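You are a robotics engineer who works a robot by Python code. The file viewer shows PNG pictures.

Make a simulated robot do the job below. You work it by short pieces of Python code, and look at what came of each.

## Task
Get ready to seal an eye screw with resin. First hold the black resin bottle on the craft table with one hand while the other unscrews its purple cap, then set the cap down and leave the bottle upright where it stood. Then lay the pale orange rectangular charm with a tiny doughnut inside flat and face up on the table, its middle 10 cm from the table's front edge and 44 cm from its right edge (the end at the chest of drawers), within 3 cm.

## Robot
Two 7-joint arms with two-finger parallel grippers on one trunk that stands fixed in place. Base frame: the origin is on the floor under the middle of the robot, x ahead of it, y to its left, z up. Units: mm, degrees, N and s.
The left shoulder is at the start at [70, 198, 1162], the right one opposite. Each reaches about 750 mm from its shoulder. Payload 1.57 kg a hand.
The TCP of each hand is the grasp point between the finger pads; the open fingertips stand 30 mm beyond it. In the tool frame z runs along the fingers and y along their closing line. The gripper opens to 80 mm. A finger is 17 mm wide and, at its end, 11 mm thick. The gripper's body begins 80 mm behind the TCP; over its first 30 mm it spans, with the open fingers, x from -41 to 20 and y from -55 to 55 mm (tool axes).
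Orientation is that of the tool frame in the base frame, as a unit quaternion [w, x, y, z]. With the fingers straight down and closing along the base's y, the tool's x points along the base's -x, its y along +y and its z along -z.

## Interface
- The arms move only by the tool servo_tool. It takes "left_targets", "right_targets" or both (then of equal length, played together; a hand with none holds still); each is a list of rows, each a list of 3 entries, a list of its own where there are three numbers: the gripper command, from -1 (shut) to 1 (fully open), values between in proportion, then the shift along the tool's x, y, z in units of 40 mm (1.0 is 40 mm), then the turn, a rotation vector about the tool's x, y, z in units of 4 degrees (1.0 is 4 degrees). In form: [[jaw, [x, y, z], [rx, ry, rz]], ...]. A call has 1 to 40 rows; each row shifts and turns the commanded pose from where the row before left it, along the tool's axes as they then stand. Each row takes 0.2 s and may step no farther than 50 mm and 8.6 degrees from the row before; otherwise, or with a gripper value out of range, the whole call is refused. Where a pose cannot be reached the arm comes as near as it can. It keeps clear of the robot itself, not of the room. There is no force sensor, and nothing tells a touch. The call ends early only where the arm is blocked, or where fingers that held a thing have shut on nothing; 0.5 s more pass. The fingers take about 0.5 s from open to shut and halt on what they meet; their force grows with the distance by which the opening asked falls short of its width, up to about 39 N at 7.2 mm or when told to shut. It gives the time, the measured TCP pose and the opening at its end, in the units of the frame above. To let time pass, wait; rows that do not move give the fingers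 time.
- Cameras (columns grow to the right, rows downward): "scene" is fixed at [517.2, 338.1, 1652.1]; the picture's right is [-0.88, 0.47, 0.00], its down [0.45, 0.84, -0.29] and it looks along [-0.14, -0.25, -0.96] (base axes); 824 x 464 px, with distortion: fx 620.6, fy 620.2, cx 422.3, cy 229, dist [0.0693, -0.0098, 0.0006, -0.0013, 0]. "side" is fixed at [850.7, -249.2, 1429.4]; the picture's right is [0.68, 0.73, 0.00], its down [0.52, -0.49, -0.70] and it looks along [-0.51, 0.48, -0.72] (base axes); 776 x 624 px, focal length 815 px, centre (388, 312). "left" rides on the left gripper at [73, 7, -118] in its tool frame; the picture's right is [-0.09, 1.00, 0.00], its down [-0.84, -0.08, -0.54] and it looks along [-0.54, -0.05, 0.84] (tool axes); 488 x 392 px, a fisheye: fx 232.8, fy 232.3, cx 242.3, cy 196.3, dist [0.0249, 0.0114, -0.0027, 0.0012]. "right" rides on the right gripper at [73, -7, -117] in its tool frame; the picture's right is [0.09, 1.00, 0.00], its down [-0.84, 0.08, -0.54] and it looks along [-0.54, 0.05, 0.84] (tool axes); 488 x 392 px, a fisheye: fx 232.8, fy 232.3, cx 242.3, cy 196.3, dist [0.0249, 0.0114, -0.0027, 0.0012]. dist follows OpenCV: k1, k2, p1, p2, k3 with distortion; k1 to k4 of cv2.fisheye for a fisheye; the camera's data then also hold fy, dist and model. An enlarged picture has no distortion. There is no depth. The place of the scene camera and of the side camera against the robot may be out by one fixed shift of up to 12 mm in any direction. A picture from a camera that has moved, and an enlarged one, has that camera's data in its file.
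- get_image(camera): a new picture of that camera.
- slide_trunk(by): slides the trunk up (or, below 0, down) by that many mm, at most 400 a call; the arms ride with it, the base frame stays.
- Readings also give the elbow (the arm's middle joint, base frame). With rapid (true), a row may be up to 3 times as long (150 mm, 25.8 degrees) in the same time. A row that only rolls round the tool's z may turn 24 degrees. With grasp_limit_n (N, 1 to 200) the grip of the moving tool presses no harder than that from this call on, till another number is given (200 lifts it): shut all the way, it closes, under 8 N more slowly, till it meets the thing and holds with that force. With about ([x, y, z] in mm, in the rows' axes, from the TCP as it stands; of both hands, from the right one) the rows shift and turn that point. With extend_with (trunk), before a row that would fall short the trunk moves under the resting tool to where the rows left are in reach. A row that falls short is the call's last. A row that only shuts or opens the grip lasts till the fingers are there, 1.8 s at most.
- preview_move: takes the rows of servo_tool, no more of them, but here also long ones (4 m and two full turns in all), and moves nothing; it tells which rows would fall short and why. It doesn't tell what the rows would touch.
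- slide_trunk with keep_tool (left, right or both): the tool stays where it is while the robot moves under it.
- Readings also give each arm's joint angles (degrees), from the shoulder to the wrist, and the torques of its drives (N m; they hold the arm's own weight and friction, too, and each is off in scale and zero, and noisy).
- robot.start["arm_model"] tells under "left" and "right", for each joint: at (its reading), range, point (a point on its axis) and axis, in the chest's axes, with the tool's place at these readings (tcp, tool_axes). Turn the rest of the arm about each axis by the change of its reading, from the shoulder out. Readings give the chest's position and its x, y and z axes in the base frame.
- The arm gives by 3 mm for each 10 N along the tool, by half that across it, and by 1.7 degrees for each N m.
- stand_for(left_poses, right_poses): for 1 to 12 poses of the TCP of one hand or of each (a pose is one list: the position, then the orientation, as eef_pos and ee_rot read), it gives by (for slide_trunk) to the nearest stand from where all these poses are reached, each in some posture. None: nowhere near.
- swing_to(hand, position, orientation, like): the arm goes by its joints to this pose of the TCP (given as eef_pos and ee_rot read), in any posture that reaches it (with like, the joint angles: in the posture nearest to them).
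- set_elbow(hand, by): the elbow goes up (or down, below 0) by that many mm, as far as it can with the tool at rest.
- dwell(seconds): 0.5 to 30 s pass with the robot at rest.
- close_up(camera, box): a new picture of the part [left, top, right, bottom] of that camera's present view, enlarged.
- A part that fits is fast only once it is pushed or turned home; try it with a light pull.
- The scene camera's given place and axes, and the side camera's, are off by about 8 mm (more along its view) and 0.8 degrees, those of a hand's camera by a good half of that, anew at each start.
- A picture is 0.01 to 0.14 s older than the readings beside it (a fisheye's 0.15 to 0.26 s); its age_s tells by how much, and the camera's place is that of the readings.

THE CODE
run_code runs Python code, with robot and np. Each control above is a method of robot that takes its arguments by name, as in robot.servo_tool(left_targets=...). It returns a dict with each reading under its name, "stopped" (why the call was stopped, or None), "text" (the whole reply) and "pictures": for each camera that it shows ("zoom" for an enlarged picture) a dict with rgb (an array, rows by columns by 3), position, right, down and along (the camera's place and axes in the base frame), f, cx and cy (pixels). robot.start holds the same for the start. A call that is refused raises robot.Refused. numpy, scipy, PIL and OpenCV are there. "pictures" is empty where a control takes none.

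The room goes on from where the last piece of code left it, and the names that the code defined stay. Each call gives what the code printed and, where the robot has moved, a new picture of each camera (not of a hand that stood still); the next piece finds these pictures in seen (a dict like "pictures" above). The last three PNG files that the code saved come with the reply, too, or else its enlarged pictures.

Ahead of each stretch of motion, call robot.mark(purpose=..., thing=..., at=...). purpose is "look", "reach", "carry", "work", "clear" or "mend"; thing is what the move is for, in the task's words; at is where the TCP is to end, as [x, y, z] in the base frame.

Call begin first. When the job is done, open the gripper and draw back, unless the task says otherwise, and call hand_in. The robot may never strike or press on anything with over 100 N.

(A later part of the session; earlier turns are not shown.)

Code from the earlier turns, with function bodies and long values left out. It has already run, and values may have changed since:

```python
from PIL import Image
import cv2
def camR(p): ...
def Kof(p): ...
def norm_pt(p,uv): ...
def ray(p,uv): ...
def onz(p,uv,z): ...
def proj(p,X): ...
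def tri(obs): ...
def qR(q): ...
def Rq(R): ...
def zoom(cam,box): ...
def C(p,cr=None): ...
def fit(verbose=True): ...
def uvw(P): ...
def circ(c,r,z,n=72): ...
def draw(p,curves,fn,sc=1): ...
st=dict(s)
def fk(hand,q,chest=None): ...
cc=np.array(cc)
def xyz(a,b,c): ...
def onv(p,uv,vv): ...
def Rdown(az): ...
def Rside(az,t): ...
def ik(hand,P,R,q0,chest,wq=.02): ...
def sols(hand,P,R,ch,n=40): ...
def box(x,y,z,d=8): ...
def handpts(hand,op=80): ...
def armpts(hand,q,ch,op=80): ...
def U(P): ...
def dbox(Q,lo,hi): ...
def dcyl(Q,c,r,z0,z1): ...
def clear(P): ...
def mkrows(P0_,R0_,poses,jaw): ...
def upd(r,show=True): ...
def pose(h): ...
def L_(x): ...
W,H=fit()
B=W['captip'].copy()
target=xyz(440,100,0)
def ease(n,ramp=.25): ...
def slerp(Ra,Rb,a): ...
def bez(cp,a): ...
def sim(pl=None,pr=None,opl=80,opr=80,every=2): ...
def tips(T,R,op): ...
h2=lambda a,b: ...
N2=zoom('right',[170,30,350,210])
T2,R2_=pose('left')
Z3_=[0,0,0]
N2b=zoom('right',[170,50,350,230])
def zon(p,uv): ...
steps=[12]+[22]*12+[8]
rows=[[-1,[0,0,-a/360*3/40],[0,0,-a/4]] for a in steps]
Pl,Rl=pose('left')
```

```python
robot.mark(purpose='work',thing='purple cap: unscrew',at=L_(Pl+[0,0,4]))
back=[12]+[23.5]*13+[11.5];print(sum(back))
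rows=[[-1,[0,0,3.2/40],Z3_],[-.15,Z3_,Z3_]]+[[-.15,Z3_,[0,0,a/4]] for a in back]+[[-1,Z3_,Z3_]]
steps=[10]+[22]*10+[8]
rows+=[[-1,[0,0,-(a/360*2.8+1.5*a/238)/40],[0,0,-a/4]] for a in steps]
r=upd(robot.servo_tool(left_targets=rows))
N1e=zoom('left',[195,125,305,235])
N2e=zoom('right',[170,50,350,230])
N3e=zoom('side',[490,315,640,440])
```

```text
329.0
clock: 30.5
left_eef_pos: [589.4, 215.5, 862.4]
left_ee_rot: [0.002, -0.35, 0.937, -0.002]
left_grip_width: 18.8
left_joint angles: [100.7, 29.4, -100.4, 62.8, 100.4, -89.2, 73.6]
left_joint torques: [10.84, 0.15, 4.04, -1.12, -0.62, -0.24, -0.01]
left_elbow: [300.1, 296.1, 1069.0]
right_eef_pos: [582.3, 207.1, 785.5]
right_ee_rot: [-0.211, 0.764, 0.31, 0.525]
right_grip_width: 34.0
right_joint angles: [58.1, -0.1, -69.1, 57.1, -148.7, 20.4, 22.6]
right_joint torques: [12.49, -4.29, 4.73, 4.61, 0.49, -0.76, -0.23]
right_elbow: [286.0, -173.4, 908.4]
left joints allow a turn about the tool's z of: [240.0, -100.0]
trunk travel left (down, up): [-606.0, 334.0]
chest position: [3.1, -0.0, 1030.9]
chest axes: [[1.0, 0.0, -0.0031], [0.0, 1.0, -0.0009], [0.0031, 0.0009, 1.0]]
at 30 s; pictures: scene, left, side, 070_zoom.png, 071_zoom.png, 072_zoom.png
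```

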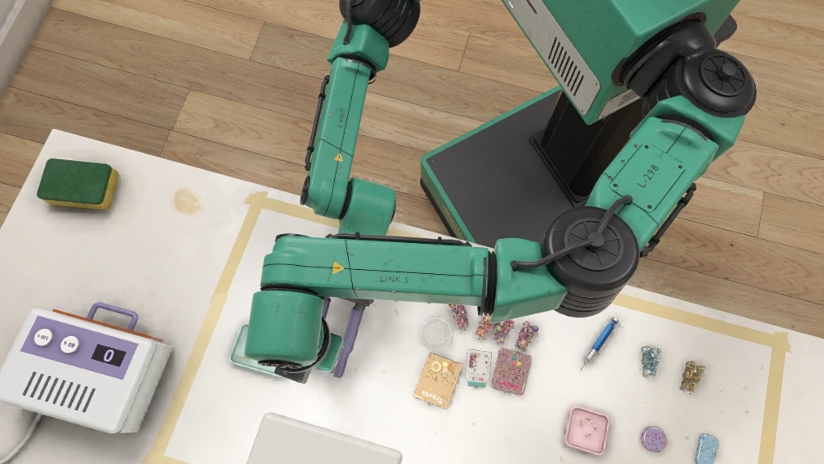

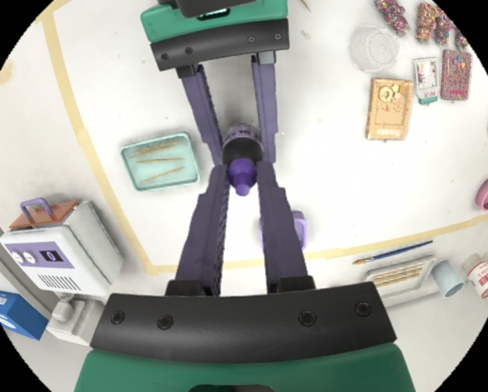

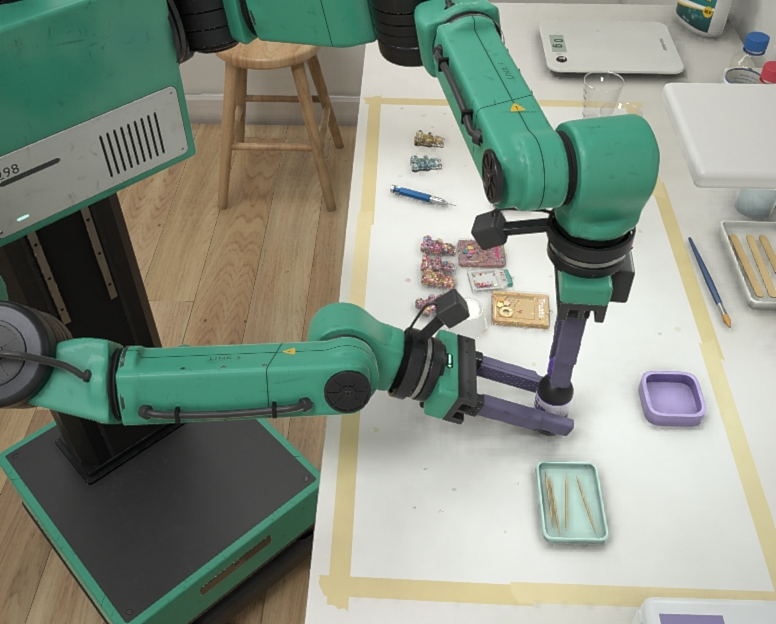

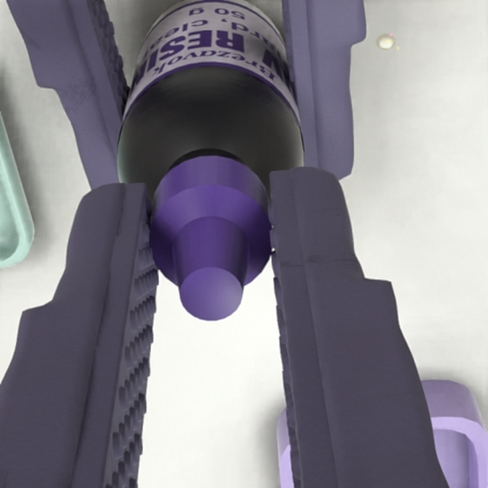

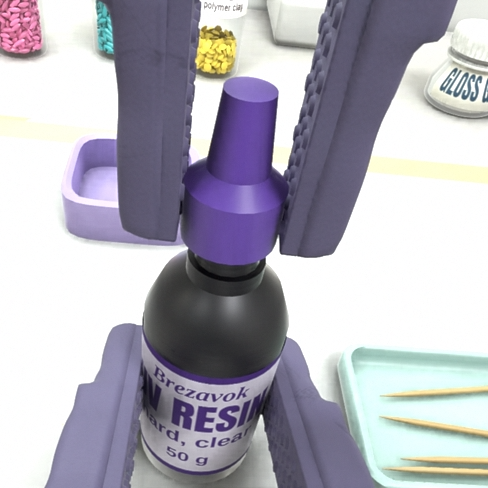

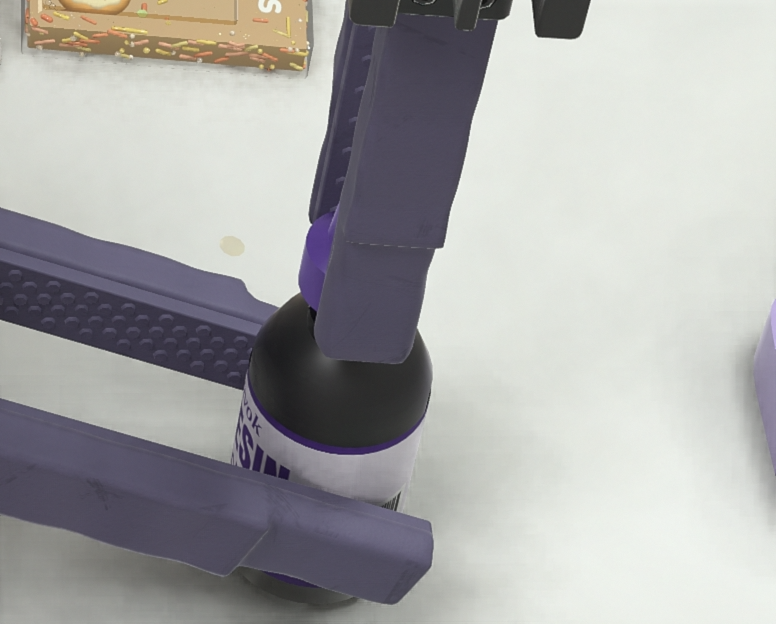

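```python
print('cap tip z',zon(N2e,(250,90)))
Pl,Rl=pose('left')
robot.mark(purpose='work',thing='purple cap: lift off',at=L_(Pl+[0,0,4]))
r=upd(robot.servo_tool(left_targets=[[-1,[0,0,-2/40],Z3_]]*2))
N2f=zoom('right',[170,50,350,230])
```

```text
cap tip z 105.32576146990743
clock: 31.1
left_eef_pos: [588.9, 215.3, 864.6]
left_ee_rot: [0.002, -0.348, 0.937, -0.003]
left_grip_width: 18.8
left_joint angles: [101.0, 29.3, -100.2, 62.6, 100.5, -89.8, 73.3]
left_joint torques: [12.68, 0.01, 4.61, -1.63, -1.01, 0.03, 0.04]
left_elbow: [300.1, 296.2, 1071.6]
right_eef_pos: [581.9, 206.9, 784.4]
right_ee_rot: [-0.212, 0.764, 0.309, 0.525]
right_grip_width: 34.0
right_joint angles: [58.1, -0.1, -69.1, 57.0, -148.8, 20.4, 22.6]
right_joint torques: [11.92, -4.67, 4.81, 5.35, 0.44, -0.76, -0.2]
right_elbow: [286.0, -173.4, 908.4]
left joints allow a turn about the tool's z of: [240.0, -100.0]
trunk travel left (down, up): [-606.0, 334.0]
chest position: [3.6, 0.1, 1030.8]
chest axes: [[1.0, 0.0, -0.0035], [0.0, 1.0, -0.001], [0.0035, 0.001, 1.0]]
at 31 s; pictures: scene, left, side, 075_zoom.png
```

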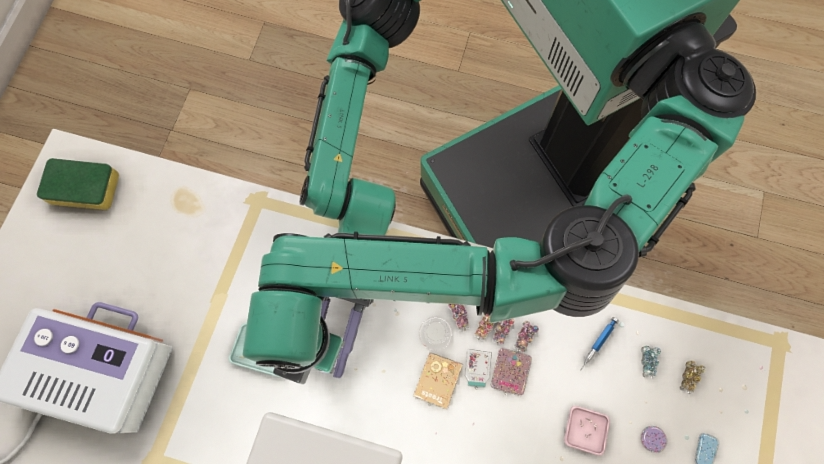

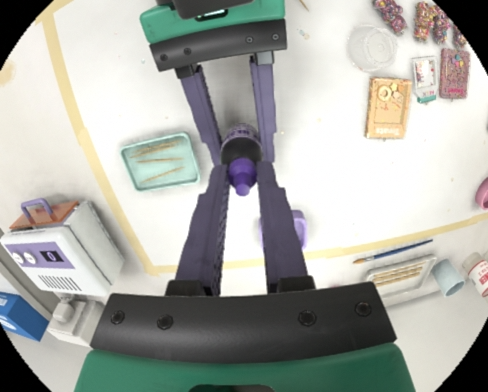

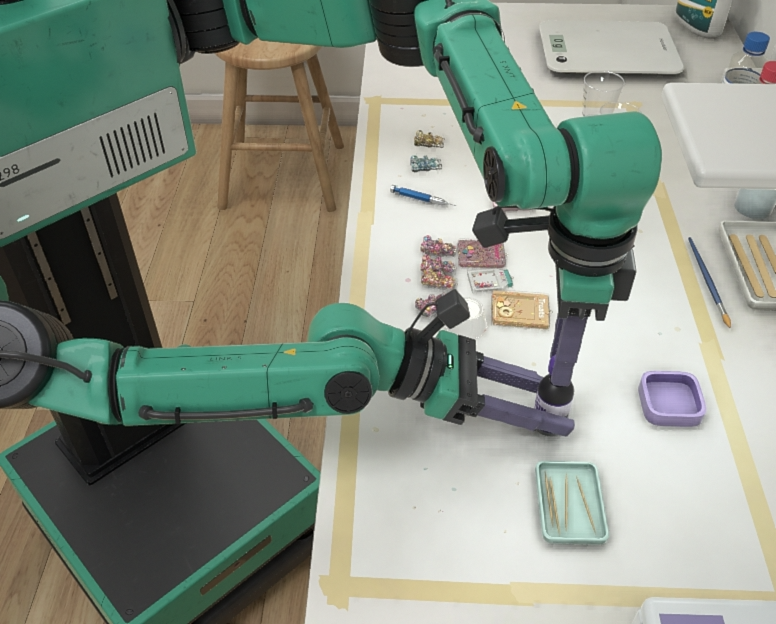

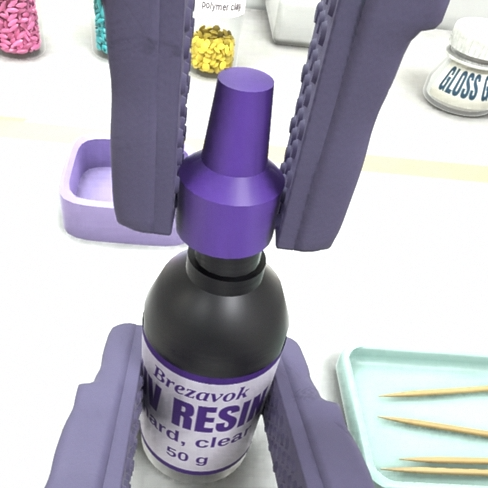

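```python
Pl,Rl=pose('left');a0=uvw(Pl);print(a0)
way=[(a0[0],a0[1],122),(a0[0],a0[1],134),(a0[0]+1,a0[1],144),(545,226,147),(565,223,144),(584,221,131),(596,220,108),(600,220,80),(600,220,56),(600,220,42),(600,220,35.5),(600,220,31.6)]
pl=[(xyz(*w_),slerp(Rl,Rdown(221),min(1,max(0,(i-2)/4)))) for i,w_ in enumerate(way)]
sim(pl,None,20,34,1)
rows=mkrows(Pl,Rl,pl,-1)
print(robot.preview_move(left_targets=rows)['text'])
```

```text
[528.61 228.23 114.97]
0 hands 46 | left [102, 29, -100, 62, 101, -91, 73] e0.0 [31, 3, 92, 85, 173]
1 hands 57 | left [103, 29, -99, 61, 101, -92, 72] e0.0 [31, 4, 104, 96, 174]
2 hands 64 | left [104, 29, -99, 61, 102, -93, 72] e0.0 [26, 13, 114, 106, 177]
3 hands 61 | left [105, 33, -99, 67, 102, -93, 74] e0.0 [27, 16, 117, 114, 193]
4 hands 57 | left [106, 39, -100, 75, 102, -93, 76] e0.0 [31, 15, 114, 120, 212]
5 hands 52 | left [105, 44, -101, 82, 101, -92, 78] e0.0 [38, 27, 101, 121, 227]
6 hands 34 | left [104, 48, -102, 86, 99, -89, 79] e0.0 [39, 30, 78, 115, 227]
7 hands 21 | left [101, 49, -103, 88, 98, -85, 79] e0.0 [39, 28, 50, 106, 222]
8 hands 17 | left [99, 49, -105, 88, 96, -82, 79] e0.0 [41, 26, 26, 99, 217]
9 hands 16 | left [97, 49, -105, 88, 95, -81, 79] e0.0 [43, 23, 12, 97, 215]
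10 hands 15 | left [97, 48, -106, 88, 95, -80, 79] e0.0 [44, 17, 5, 95, 214]
11 hands 16 | left [96, 48, -106, 87, 95, -79, 79] e0.0 [45, 14, 2, 95, 214]
every row is in reach
at 31 s; pictures: scene, side
```

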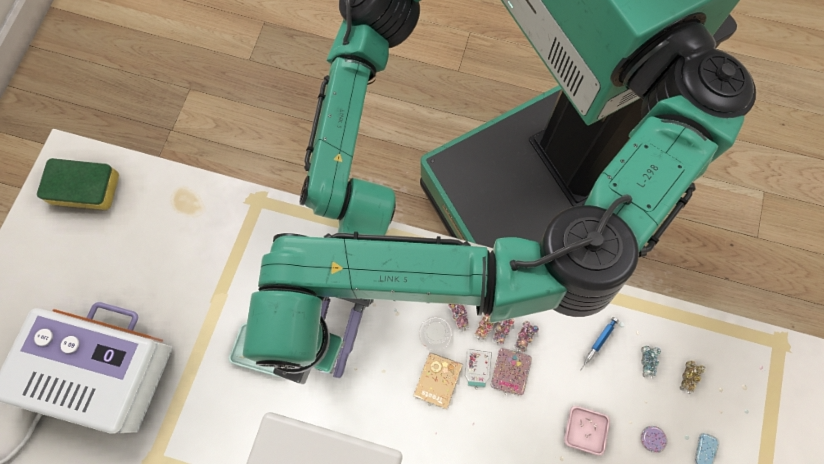

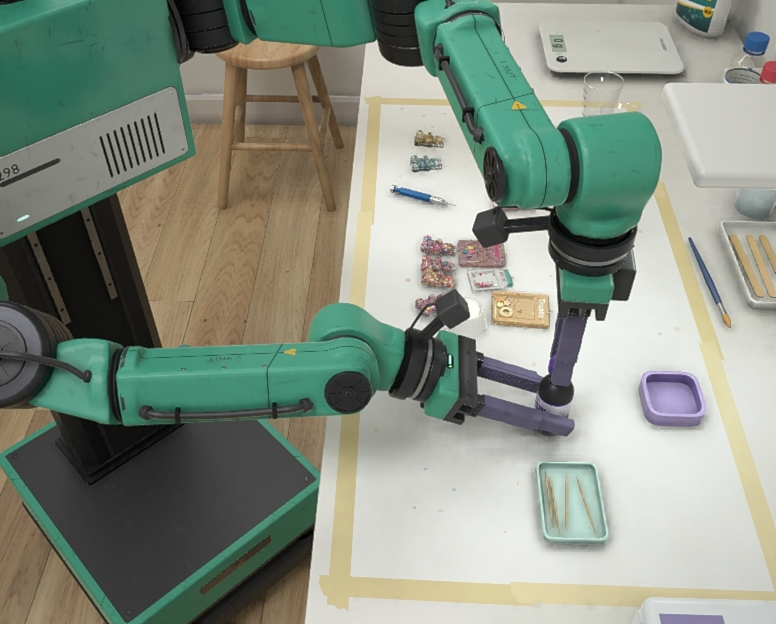

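```python
way=[(a0[0],a0[1],122),(a0[0],a0[1],134),(a0[0]+1,a0[1],144),(546,227,148),(571,227,144),(594,227,131),(608,227,108),(612,227,80),(612,227,56),(612,227,42),(612,227,35.5),(612,227,31.6)]
pl=[(xyz(*w_),slerp(Rl,Rdown(221),min(1,max(0,(i-2)/4)))) for i,w_ in enumerate(way)]
sim(pl,None,20,34,3)
rows=mkrows(Pl,Rl,pl,-1)
robot.mark(purpose='carry',thing='purple cap',at=L_(pl[-1][0]))
r=upd(robot.servo_tool(left_targets=rows))
print(pl[-1][0])
N2g=zoom('right',[70,110,190,230])
N3g=zoom('side',[480,310,620,423])
```

```text
2 hands 64 | left [104, 29, -99, 61, 102, -93, 72] e0.0 [26, 13, 114, 106, 177]
5 hands 56 | left [106, 46, -101, 83, 101, -92, 77] e0.0 [32, 36, 101, 128, 236]
8 hands 29 | left [99, 51, -105, 89, 96, -82, 78] e0.0 [33, 38, 26, 111, 229]
11 hands 28 | left [97, 50, -106, 88, 95, -79, 78] e0.0 [39, 24, 2, 106, 226]
clock: 34.0
left_eef_pos: [528.5, 272.7, 784.3]
left_ee_rot: [0.0, -0.353, 0.936, 0.004]
left_grip_width: 18.8
left_joint angles: [97.5, 49.8, -107.0, 88.1, 95.0, -79.2, 78.4]
left_joint torques: [10.48, 0.69, 5.56, -0.82, -1.02, 0.17, 0.05]
left_elbow: [250.6, 374.6, 1050.4]
right_eef_pos: [581.6, 207.1, 784.4]
right_ee_rot: [-0.212, 0.763, 0.31, 0.525]
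right_grip_width: 34.0
right_joint angles: [58.1, -0.1, -69.1, 56.9, -148.7, 20.2, 22.6]
right_joint torques: [12.17, -4.43, 4.86, 5.07, 0.48, -0.78, -0.22]
right_elbow: [289.1, -172.4, 908.5]
left joints allow a turn about the tool's z of: [250.0, -90.0]
trunk travel left (down, up): [-606.0, 334.0]
chest position: [3.5, 1.2, 1032.1]
chest axes: [[1.0, 0.0, -0.0033], [0.0, 1.0, -0.0012], [0.0033, 0.0012, 1.0]]
[529.02 273.35 781.23]
at 34 s; pictures: scene, left, side, 080_zoom.png, 081_zoom.png
```

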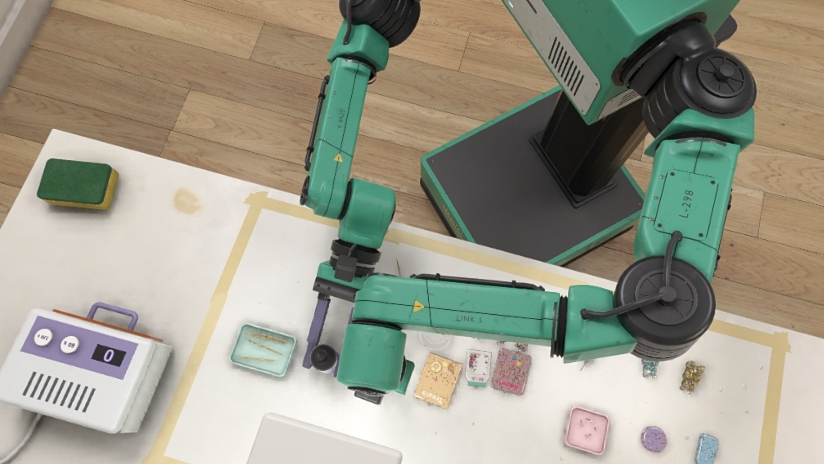

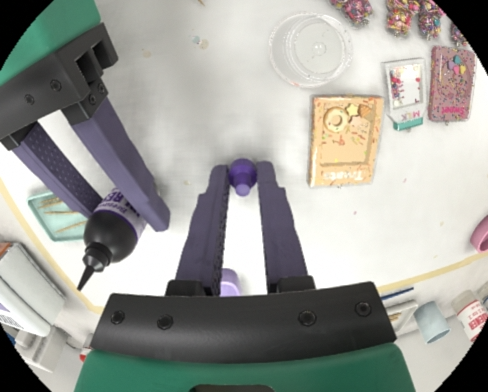

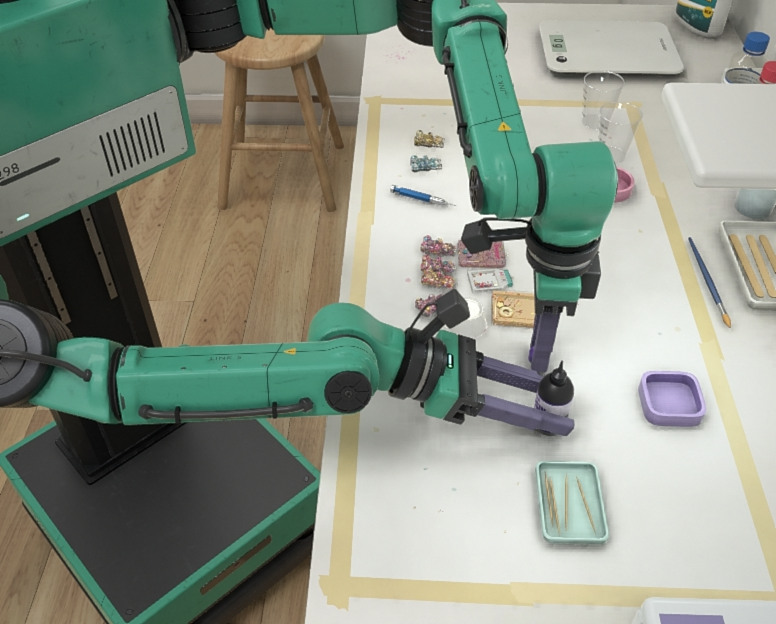

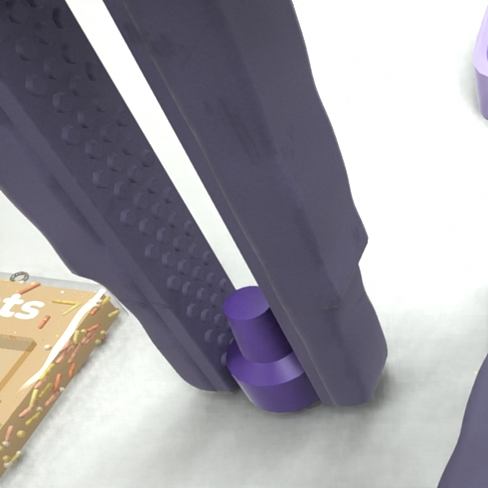

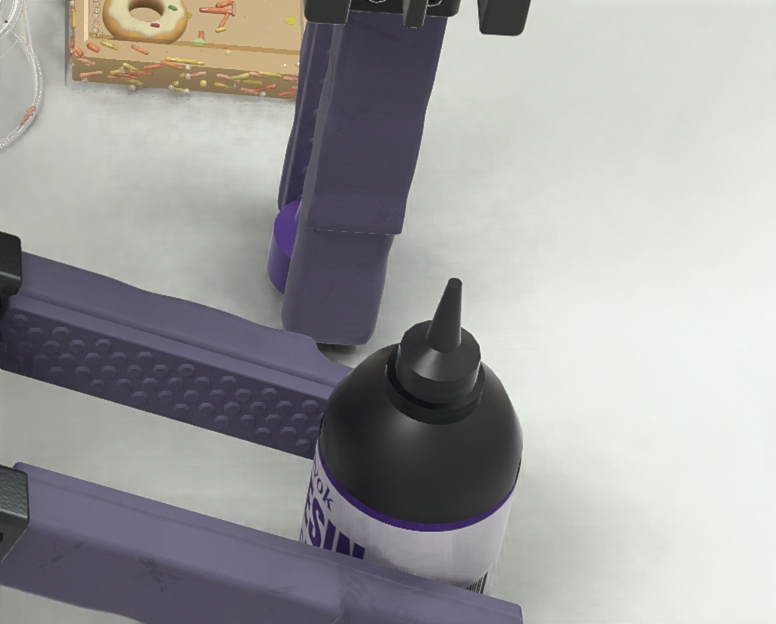

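```python
N1g=zoom('left',[195,125,305,235])
X,e=tri([(C(N1g),(211,294)),(C(N2g),(246,302))]);print(uvw(X),e)
K1=zoom('left',[280,45,440,205])
print(proj(C(K1),cc-[2,.5,0]))
Image.fromarray(cv2.resize(K1['rgb'],None,fx=2,fy=2,interpolation=cv2.INTER_CUBIC)).save('a.png')
K2=zoom('scene',[395,335,545,420]);Image.fromarray(K2['rgb']).save('b.png')
```

```text
[611.51 225.24  30.93] [0.66 0.66]
[[252.45 222.51]
 [ 79.74 244.1 ]
 [ 61.44 430.25]
 [198.24 419.87]]
at 34 s; pictures: a.png, b.png
```

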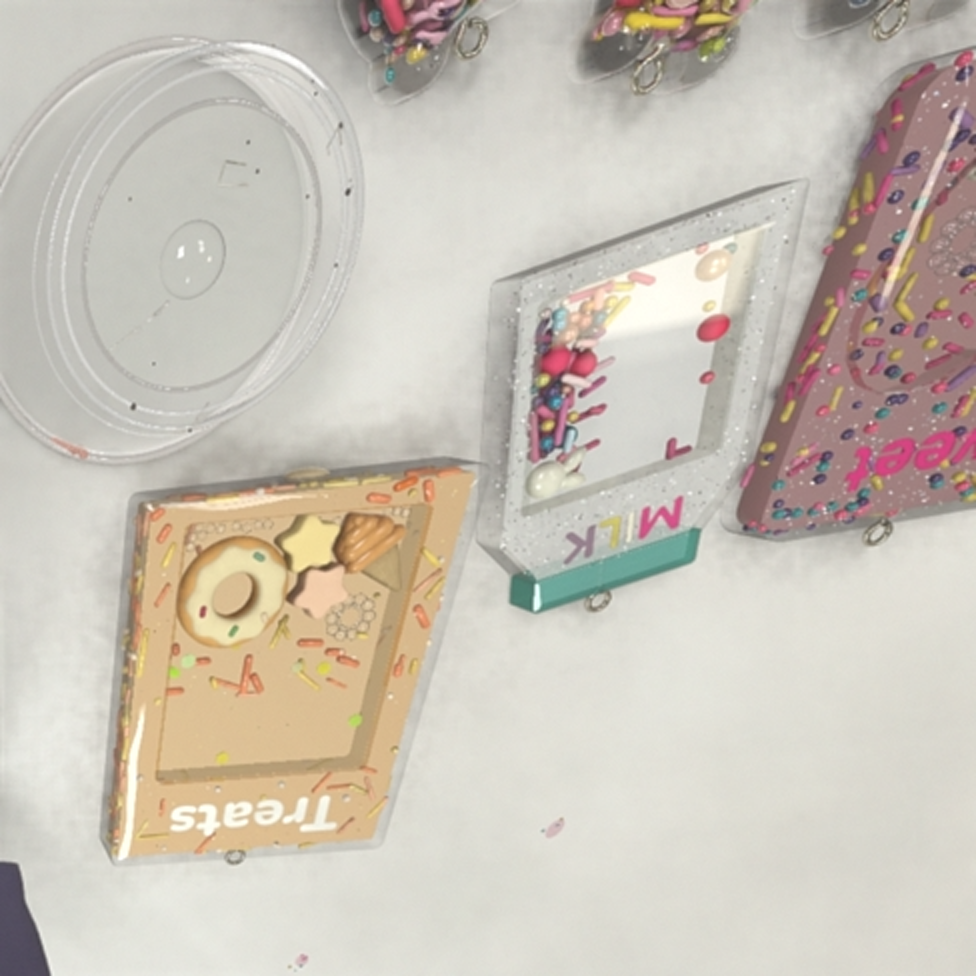

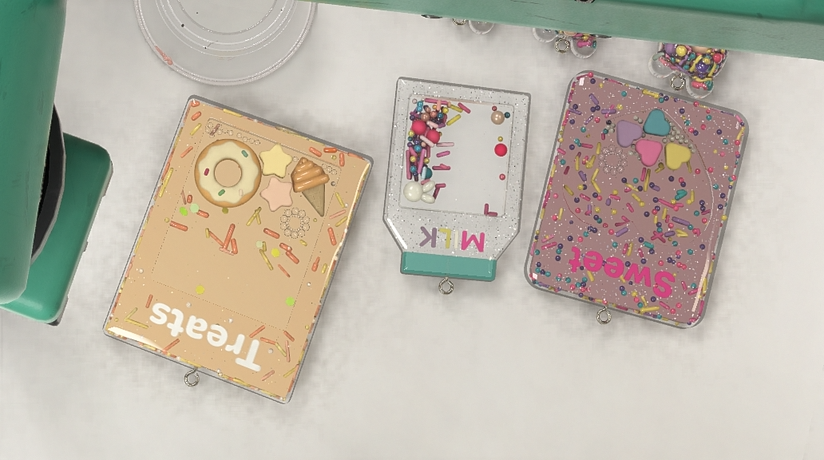

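```python
cc=np.array([onz(C(K2),q,H+10.5) for q in [(190,94),(375,157),(289,404),(102,335)]]);print(U(cc),uvw(cc.mean(0)))
c3=np.array([onz(C(K1),h2(*q),H+10.5) for q in [(138,494),(487,463),(381,847),(116,865)]]);print(U(c3),uvw(c3.mean(0)))
print('milk',U(np.array([onz(C(K2),q,H+8) for q in [(382,222),(400,274),(446,294),(495,281)]])))
d_=(cc[0]-cc[3]+cc[1]-cc[2]);azc=np.degrees(np.arctan2(d_[1],d_[0]))%360;print(azc)
r=upd(robot.servo_tool(left_targets=[[-1,[0,0,1.5/40],Z3_]]*2))
N2h=zoom('right',[70,110,190,230])
N3h=zoom('side',[480,310,620,423])
```

```text
[[664.47 177.41  10.5 ]
 [715.48 179.8   10.5 ]
 [710.09 245.97  10.5 ]
 [659.18 242.65  10.5 ]] [687.31 211.46  10.5 ]
[[661.32 177.46  10.5 ]
 [712.35 181.65  10.5 ]
 [707.34 246.68  10.5 ]
 [657.77 242.49  10.5 ]] [684.7  212.07  10.5 ]
milk [[721.6  195.17   8.  ]
 [729.47 206.65   8.  ]
 [742.24 208.26   8.  ]
 [753.69 201.6    8.  ]]
220.40049003716007
clock: 34.6
left_eef_pos: [527.8, 272.4, 781.8]
left_ee_rot: [-0.001, -0.353, 0.936, 0.003]
left_grip_width: 18.8
left_joint angles: [97.1, 49.9, -107.1, 88.2, 94.7, -78.7, 78.5]
left_joint torques: [9.2, 0.42, 5.06, -1.28, -0.79, 0.1, 0.0]
left_elbow: [250.1, 372.5, 1046.3]
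right_eef_pos: [581.5, 207.1, 785.5]
right_ee_rot: [-0.212, 0.764, 0.309, 0.526]
right_grip_width: 34.0
right_joint angles: [58.1, -0.1, -69.1, 56.9, -148.7, 20.2, 22.6]
right_joint torques: [12.03, -4.35, 4.96, 4.85, 0.53, -0.83, -0.18]
right_elbow: [289.1, -172.4, 908.5]
left joints allow a turn about the tool's z of: [250.0, -90.0]
trunk travel left (down, up): [-606.0, 334.0]
chest position: [3.0, 1.0, 1032.2]
chest axes: [[1.0, 0.0, -0.0028], [0.0, 1.0, -0.0011], [0.0028, 0.0011, 1.0]]
at 35 s; pictures: scene, left, side, 087_zoom.png, 088_zoom.png
```

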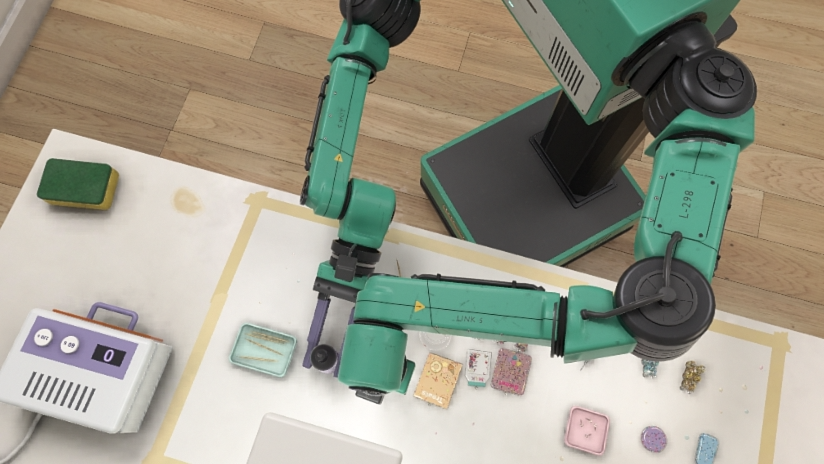

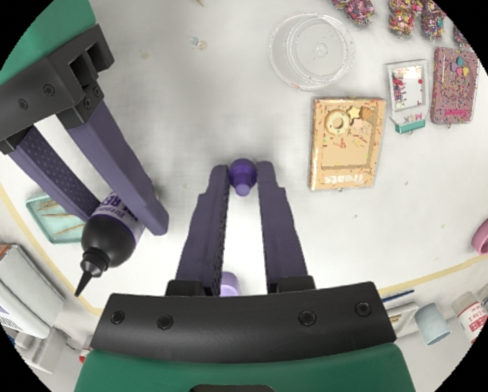

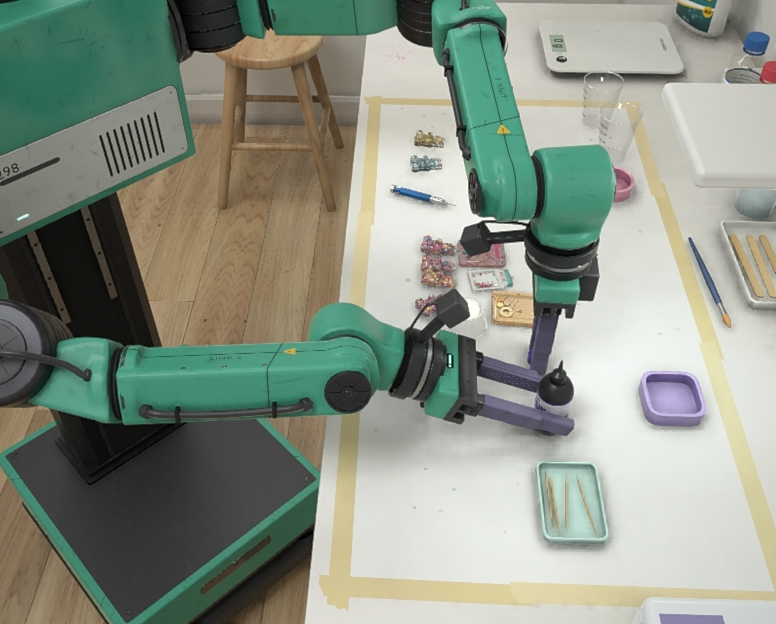

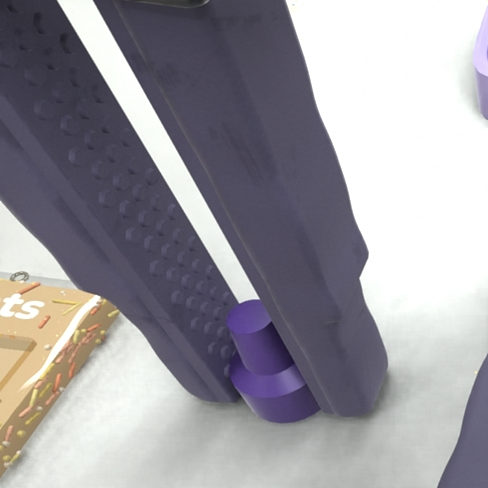

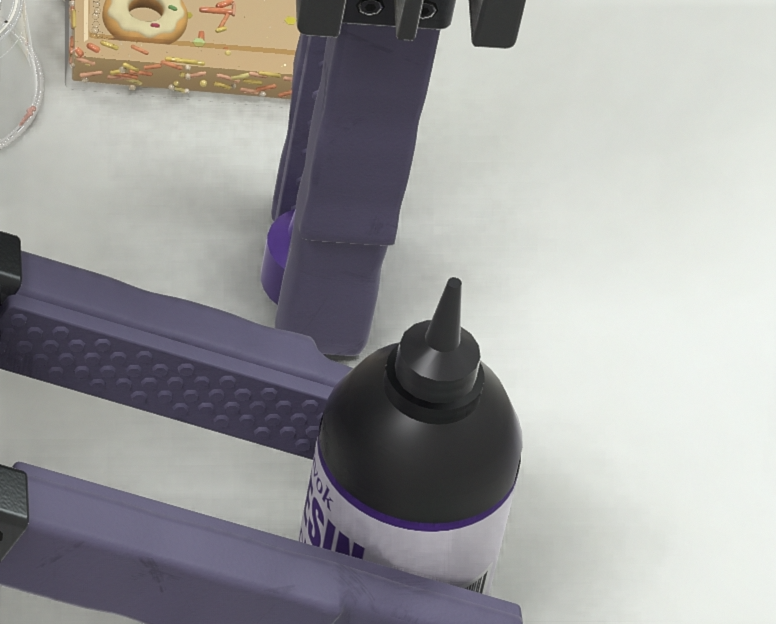

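```python
Pl,Rl=pose('left');Pr,Rr=pose('right');a0=uvw(Pl)
Rc=Rdown(220.4)
J=lambda mm:mm/40-1
wayL=[(a0,32),((a0[0],a0[1],46),32),((a0[0],a0[1],66),32),((625,226,77),34),((650,225,77),60),((673,223.5,70),66),((683,223,60),66),((685.3,223,52),66)]
pl=[(xyz(*w_),slerp(Rl,Rc,min(1,max(0,(i-2)/4)))) for i,(w_,j) in enumerate(wayL)];jl=[J(j) for _,j in wayL]
Pend=xyz(330,-70,115)
P1=Pr-Rr[:,2]*58
pr=[(Pr,Rr)]*7+[(Pr-Rr[:,2]*a,Rr) for a in(10,30,58)]
cp=[P1,P1-Rr[:,2]*130,Pend]
tt=np.linspace(0,1,200);pp=np.array([bez(cp,t) for t in tt]);sl=np.r_[0,np.cumsum(np.linalg.norm(np.diff(pp,axis=0),axis=1))]
ww=np.array([36,42,44,44,44,42,34,22,10.]);ww=np.cumsum(ww)/ww.sum()*sl[-1];print(sl[-1])
pr+=[(bez(cp,np.interp(x,sl,tt)),Rr) for x in ww]
jr=[-1]*4+[J(60)]*(len(pr)-4)
pl+=[pl[-1]]*(len(pr)-len(pl));jl+=[jl[-1]]*(len(pr)-len(jl))
sim(pl,pr,50,60,2)
rowsL=mkrows(Pl,Rl,pl,jl);rowsR=mkrows(Pr,Rr,pr,jr)
print(max(np.linalg.norm(r_[1])*40 for r_ in rowsR))
print(robot.preview_move(left_targets=rowsL,right_targets=rowsR)['text'])
```

```text
328.026623633789
1 hands 3 | left [99, 50, -106, 88, 96, -81, 78] e0.0 [37, 23, 16, 95, 227] | right [58, 0, -69, 57, -149, 21, 23] e0.0 [187, 10, 17, 8, 152]
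3 hands 16 | left [102, 53, -105, 91, 97, -85, 78] e0.0 [33, 37, 47, 114, 245] | right [58, 0, -69, 57, -149, 21, 23] e0.0 [187, 10, 17, 8, 152]
5 hands 61 | left [103, 64, -106, 101, 95, -85, 77] e0.0 [36, 84, 40, 159, 291] | right [58, 0, -69, 57, -149, 21, 23] e0.0 [187, 10, 17, 8, 152]
7 hands 70 | left [102, 67, -108, 103, 93, -82, 76] e0.0 [37, 96, 22, 167, 301] | right [57, 2, -68, 62, -151, 23, 24] e0.0 [192, 10, 21, 11, 153]
9 hands 77 | left [102, 67, -108, 103, 93, -82, 76] e0.0 [37, 96, 22, 167, 301] | right [52, 12, -64, 82, -156, 32, 28] e0.0 [220, 27, 38, 32, 162]
11 hands 123 | left [102, 67, -108, 103, 93, -82, 76] e0.0 [37, 96, 22, 167, 301] | right [48, 29, -61, 105, -153, 38, 30] e0.0 [274, 91, 63, 104, 178]
13 hands 202 | left [102, 67, -108, 103, 93, -82, 76] e0.0 [37, 96, 22, 167, 301] | right [49, 50, -60, 115, -138, 31, 26] e0.0 [313, 165, 81, 174, 199]
15 hands 286 | left [102, 67, -108, 103, 93, -82, 76] e0.0 [37, 96, 22, 167, 301] | right [52, 68, -66, 112, -102, 15, -6] e0.0 [365, 239, 108, 228, 235]
17 hands 341 | left [102, 67, -108, 103, 93, -82, 76] e0.0 [37, 96, 22, 167, 301] | right [33, 72, -50, 108, -67, 16, -46] e0.0 [405, 288, 999, 258, 265]
18 hands 351 | left [102, 67, -108, 103, 93, -82, 76] e0.0 [37, 96, 22, 167, 301] | right [30, 72, -47, 108, -63, 17, -51] e0.0 [412, 297, 999, 264, 270]
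45.365868997309484
every row is in reach
at 35 s; pictures: scene, side
```

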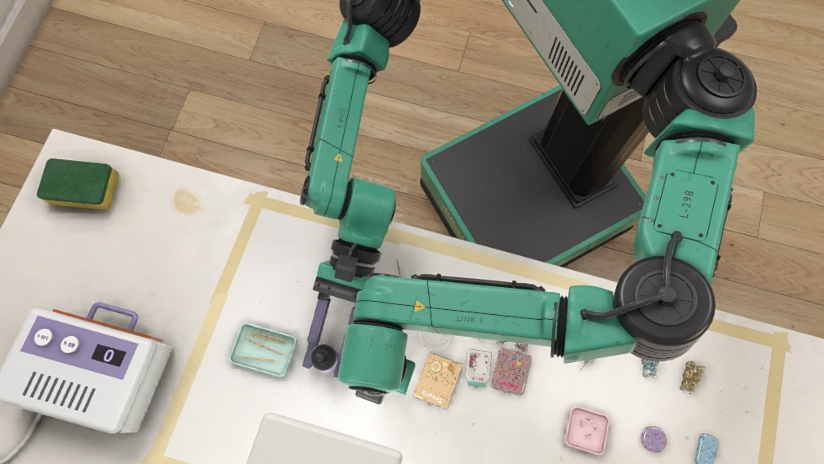

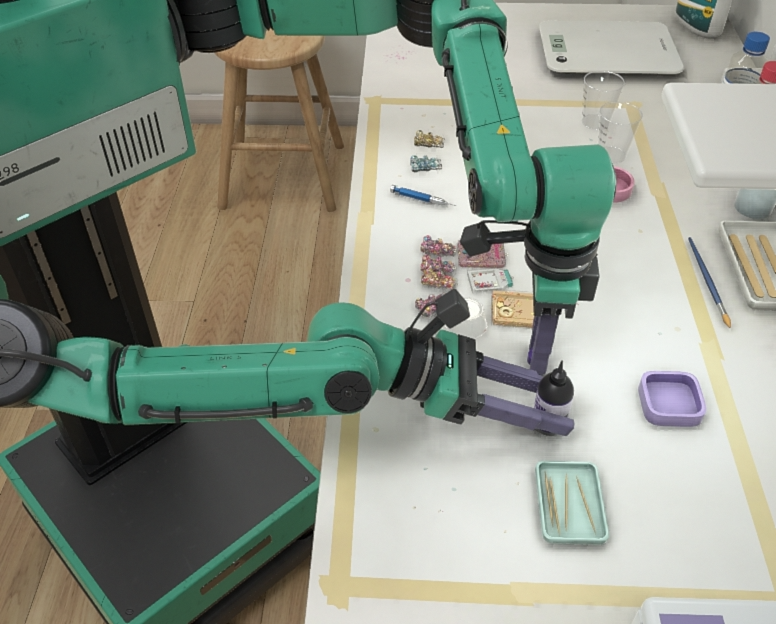

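```python
robot.mark(purpose='clear',thing='purple cap and black resin bottle',at=L_(Pend))
r=upd(robot.servo_tool(left_targets=rowsL,right_targets=rowsR))
print(uvw(st['left_eef_pos']))
K3=zoom('left',[160,60,340,240])
Image.fromarray(cv2.resize(K3['rgb'],None,fx=2,fy=2,interpolation=cv2.INTER_CUBIC)).save('a.png')
K4=zoom('side',[440,235,590,356]);Image.fromarray(K4['rgb']).save('b.png')
```

```text
clock: 39.6
left_eef_pos: [474.1, 321.7, 797.5]
left_ee_rot: [0.001, -0.345, 0.939, 0.0]
left_grip_width: 65.8
left_joint angles: [102.0, 66.6, -108.4, 103.1, 92.9, -81.6, 75.9]
left_joint torques: [8.18, -0.63, 5.85, -1.31, -0.87, -0.04, 0.0]
left_elbow: [191.0, 416.3, 1047.6]
right_eef_pos: [517.5, -137.3, 866.1]
right_ee_rot: [-0.211, 0.764, 0.309, 0.525]
right_grip_width: 59.9
right_joint angles: [39.2, 74.7, -59.2, 108.6, -52.7, 13.1, -58.7]
right_joint torques: [8.08, 3.06, 6.28, 3.11, 0.41, -0.36, -0.16]
right_elbow: [135.3, -429.7, 971.8]
left joints allow a turn about the tool's z of: [240.0, -90.0]
right joints allow a turn about the tool's z of: [360.0, -130.0]
trunk travel left (down, up): [-606.0, 334.0]
chest position: [4.2, -0.8, 1031.3]
chest axes: [[1.0, 0.0, -0.0024], [0.0, 1.0, -0.0001], [0.0024, 0.0001, 1.0]]
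[685.03 222.42  47.87]
at 40 s; pictures: scene, right, left, side, a.png, b.png
```

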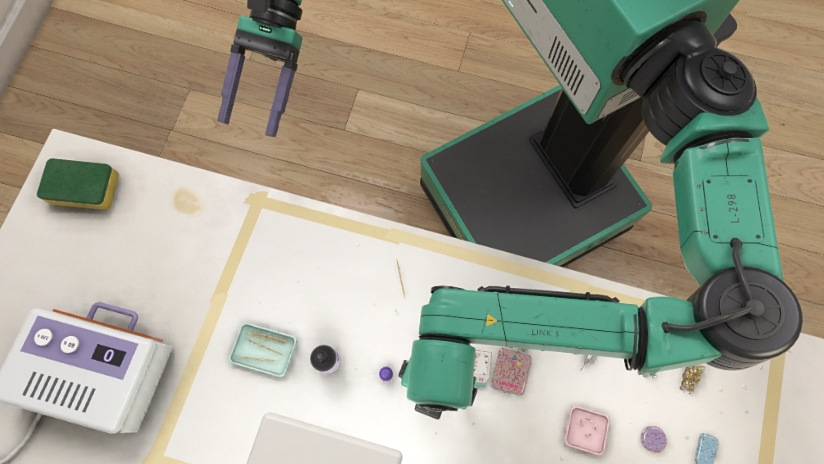

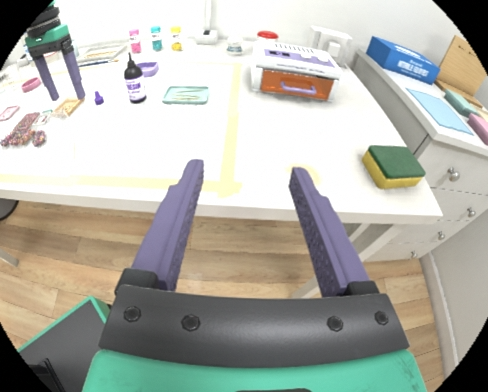

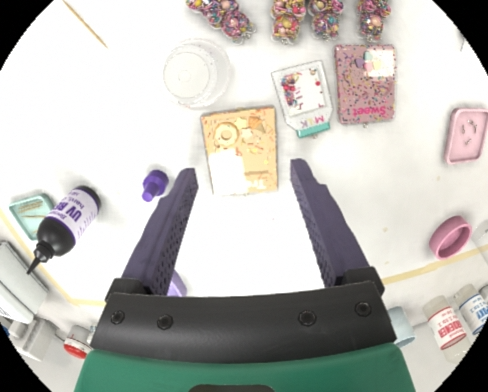

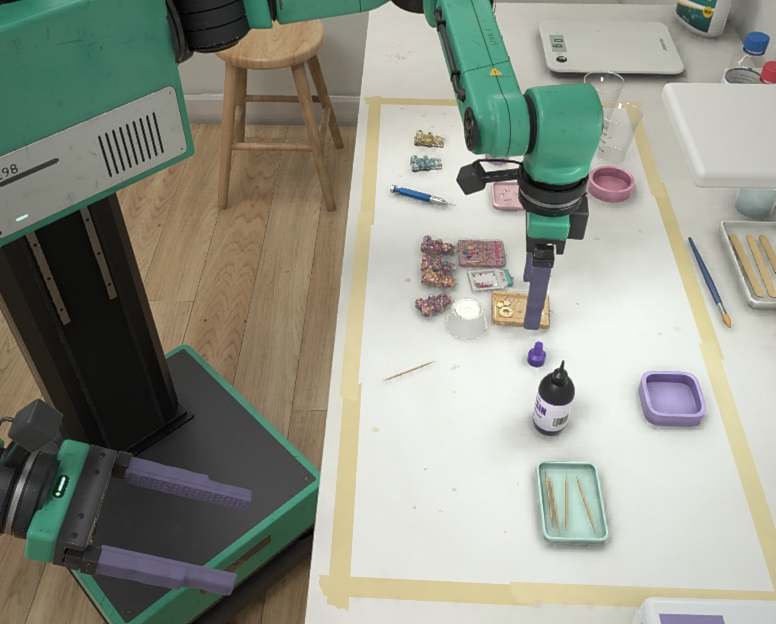

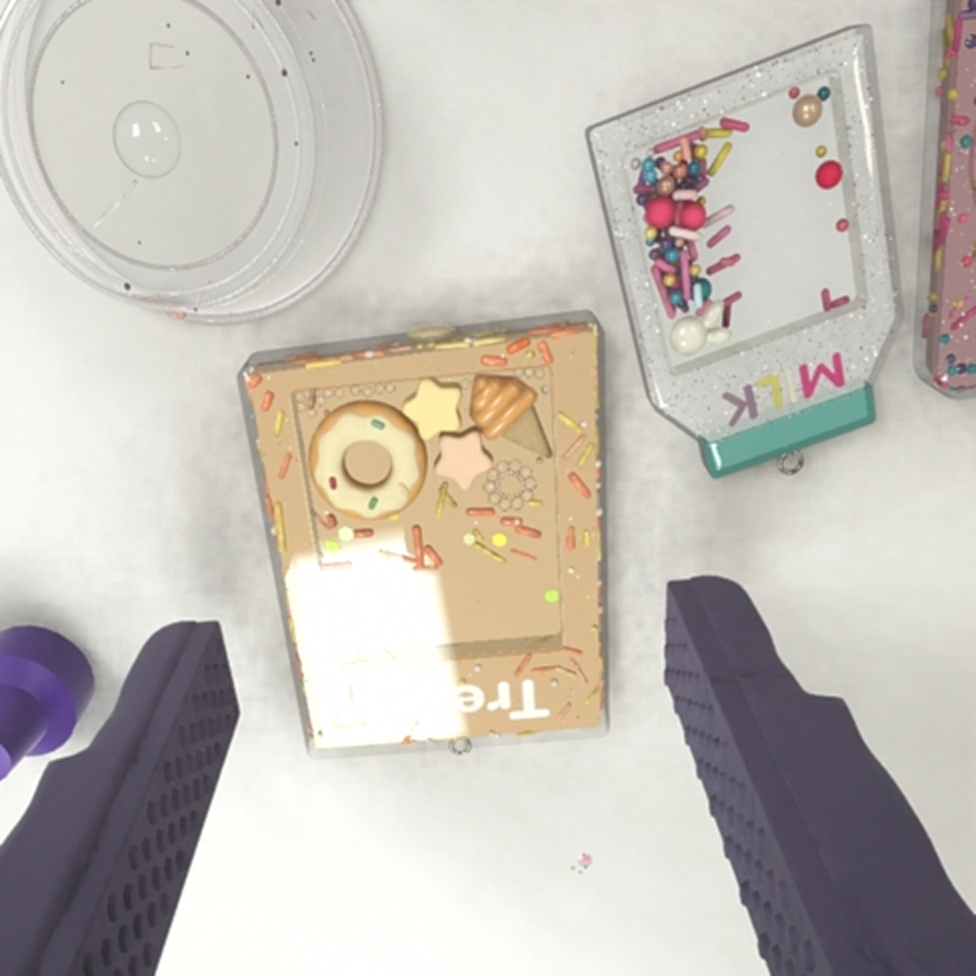

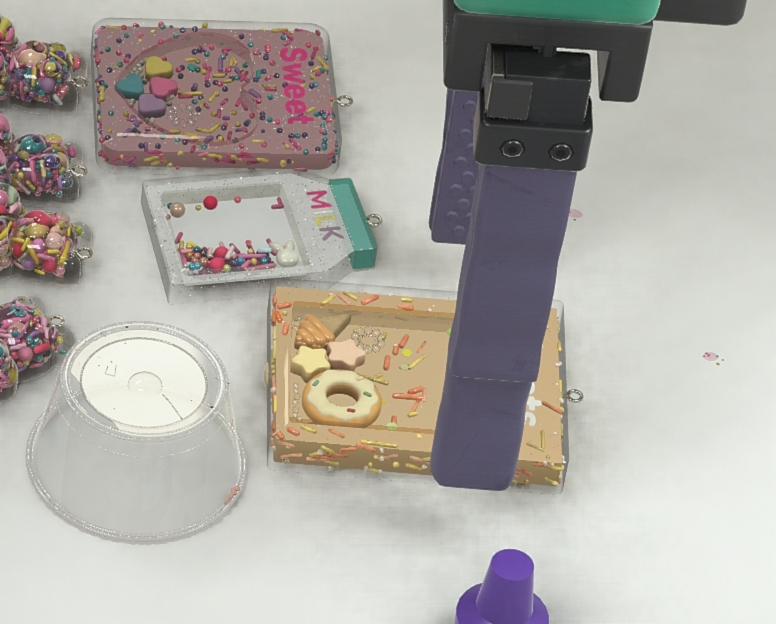

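```python
Pl,Rl=pose('left')
c3=np.array([onz(C(K3),h2(*q),H+10.5) for q in [(237,370),(603,321),(608,735),(308,757)]]);print((c3-Pl)@Rl,(c3.mean(0)-Pl)@Rl)
print('milk corner',(onz(C(K3),h2(714,479),H+8)-Pl)@Rl)
seen['right']['cam']='right';print('corner by right cam',uvw(onz(C(seen['right']),(443,214),H)))
off=(c3.mean(0)-Pl);off[2]=0
Pt=uvw(target-off);print(Pt)
a0=uvw(Pl)
cp=[np.array([a0[0],a0[1],72]),np.array([a0[0]-10,a0[1]-20,110]),np.array([610,95,95]),np.array([Pt[0],Pt[1],110]),np.array([Pt[0],Pt[1],45])]
tt=np.linspace(0,1,200);pp=np.array([bez(cp,t) for t in tt]);sl=np.r_[0,np.cumsum(np.linalg.norm(np.diff(pp,axis=0),axis=1))]
ww=np.array([24,32,38,40,40,40,36,30,24,16.]);ww=np.cumsum(ww)/ww.sum()*sl[-1];print(sl[-1])
way=[(a0[0],a0[1],38),(a0[0],a0[1],52),(a0[0],a0[1],72)]+[bez(cp,np.interp(x,sl,tt)) for x in ww]+[(Pt[0],Pt[1],36),(Pt[0],Pt[1],32)]
print(np.array(way).round())
pl=[(xyz(*w_),Rl) for w_ in way]
sim(pl,None,51,60,2)
print(robot.preview_move(left_targets=mkrows(Pl,Rl,pl,-1))['text'])
```

```text
[[ 40.49 -25.38  37.32]
 [ 42.14  25.31  37.28]
 [-23.71  25.15  37.4 ]
 [-23.51 -25.89  37.44]] [ 8.85 -0.2  37.36]
milk corner [17.95 41.66 39.81]
corner by right cam [-7.65  2.75  0.  ]
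[439.51 108.77   0.  ]
310.5893251346493
[[685. 222.  38.]
 [685. 222.  52.]
 [685. 222.  72.]
 [675. 207.  86.]
 [656. 184.  94.]
 [627. 161.  98.]
 [594. 142.  98.]
 [558. 127.  97.]
 [521. 116.  93.]
 [487. 111.  86.]
 [460. 109.  75.]
 [443. 109.  60.]
 [440. 109.  45.]
 [440. 109.  36.]
 [440. 109.  32.]]
1 hands 353 | left [102, 67, -108, 104, 93, -82, 76] e0.0 [38, 95, 22, 167, 300]
3 hands 343 | left [106, 67, -106, 107, 96, -87, 79] e0.0 [52, 89, 56, 164, 297]
5 hands 280 | left [107, 59, -104, 110, 98, -87, 89] e0.0 [98, 69, 68, 129, 259]
7 hands 208 | left [105, 45, -103, 102, 100, -86, 96] e0.0 [132, 78, 67, 100, 208]
9 hands 148 | left [101, 28, -102, 85, 100, -84, 96] e0.0 [149, 89, 56, 98, 159]
11 hands 101 | left [96, 16, -102, 69, 99, -83, 92] e0.0 [164, 99, 30, 87, 127]
13 hands 87 | left [93, 14, -103, 66, 98, -80, 91] e0.0 [168, 97, 6, 85, 120]
14 hands 86 | left [93, 14, -103, 66, 98, -80, 91] e0.0 [169, 96, 2, 85, 119]
every row is in reach
at 40 s; pictures: scene, side
```

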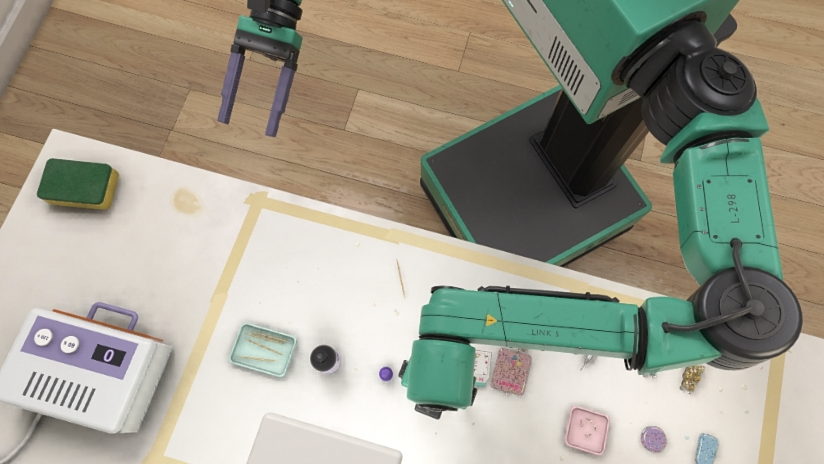

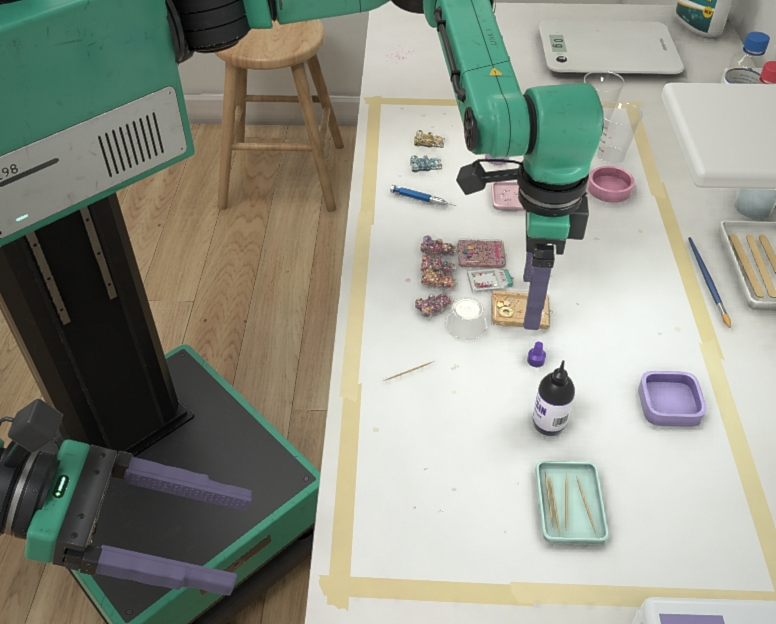

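```python
robot.mark(purpose='reach',thing='pale orange charm with the doughnut',at=L_(Pl-[0,0,16]))
rows=[[J(66),[0,0,d_/40],Z3_] for d_ in(6,6.5,3.5)]+[[-1,Z3_,Z3_]]
r=upd(robot.servo_tool(left_targets=rows,grasp_limit_n=15),False)
print(r['stopped'],r['left_eef_pos'],r['left_grip_width'],r['left_joint torques']);zg=r['left_eef_pos'][2]
if not r['stopped'] and 46<r['left_grip_width']<54:
    robot.mark(purpose='carry',thing='pale orange charm with the doughnut',at=L_(pl[-1][0]))
    rows=mkrows(Pl-[0,0,16],Rl,pl[:-2],-1)
    r=upd(robot.servo_tool(left_targets=rows))
    print(uvw(st['left_eef_pos']))
    K5=zoom('left',[160,60,340,240]);K6=zoom('side',[360,440,510,561])
```

```text
None [474.0, 323.1, 782.3] 50.8 [8.04, 0.19, 5.41, -1.27, -0.83, 0.08, -0.02]
clock: 45.0
left_eef_pos: [566.8, 67.6, 795.6]
left_ee_rot: [-0.001, -0.345, 0.939, 0.001]
left_grip_width: 50.8
left_joint angles: [95.2, 13.5, -103.7, 65.1, 99.9, -80.9, 90.6]
left_joint torques: [12.42, 0.78, 4.94, -1.53, -1.1, 0.02, -0.02]
left_elbow: [319.2, 231.4, 1046.1]
right_eef_pos: [517.9, -137.8, 865.9]
right_ee_rot: [-0.212, 0.764, 0.309, 0.525]
right_grip_width: 59.9
right_joint angles: [39.0, 74.6, -59.2, 108.6, -52.6, 13.0, -58.8]
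right_joint torques: [6.99, 2.8, 6.34, 2.78, 0.48, -0.34, -0.29]
right_elbow: [135.3, -429.7, 971.8]
left joints allow a turn about the tool's z of: [260.0, -80.0]
trunk travel left (down, up): [-606.0, 334.0]
chest position: [1.8, -1.7, 1031.7]
chest axes: [[1.0, 0.0, -0.003], [0.0, 1.0, 0.0008], [0.003, -0.0008, 1.0]]
[439.9  108.09  45.97]
at 45 s; pictures: scene, left, side, 100_zoom.png, 101_zoom.png
```

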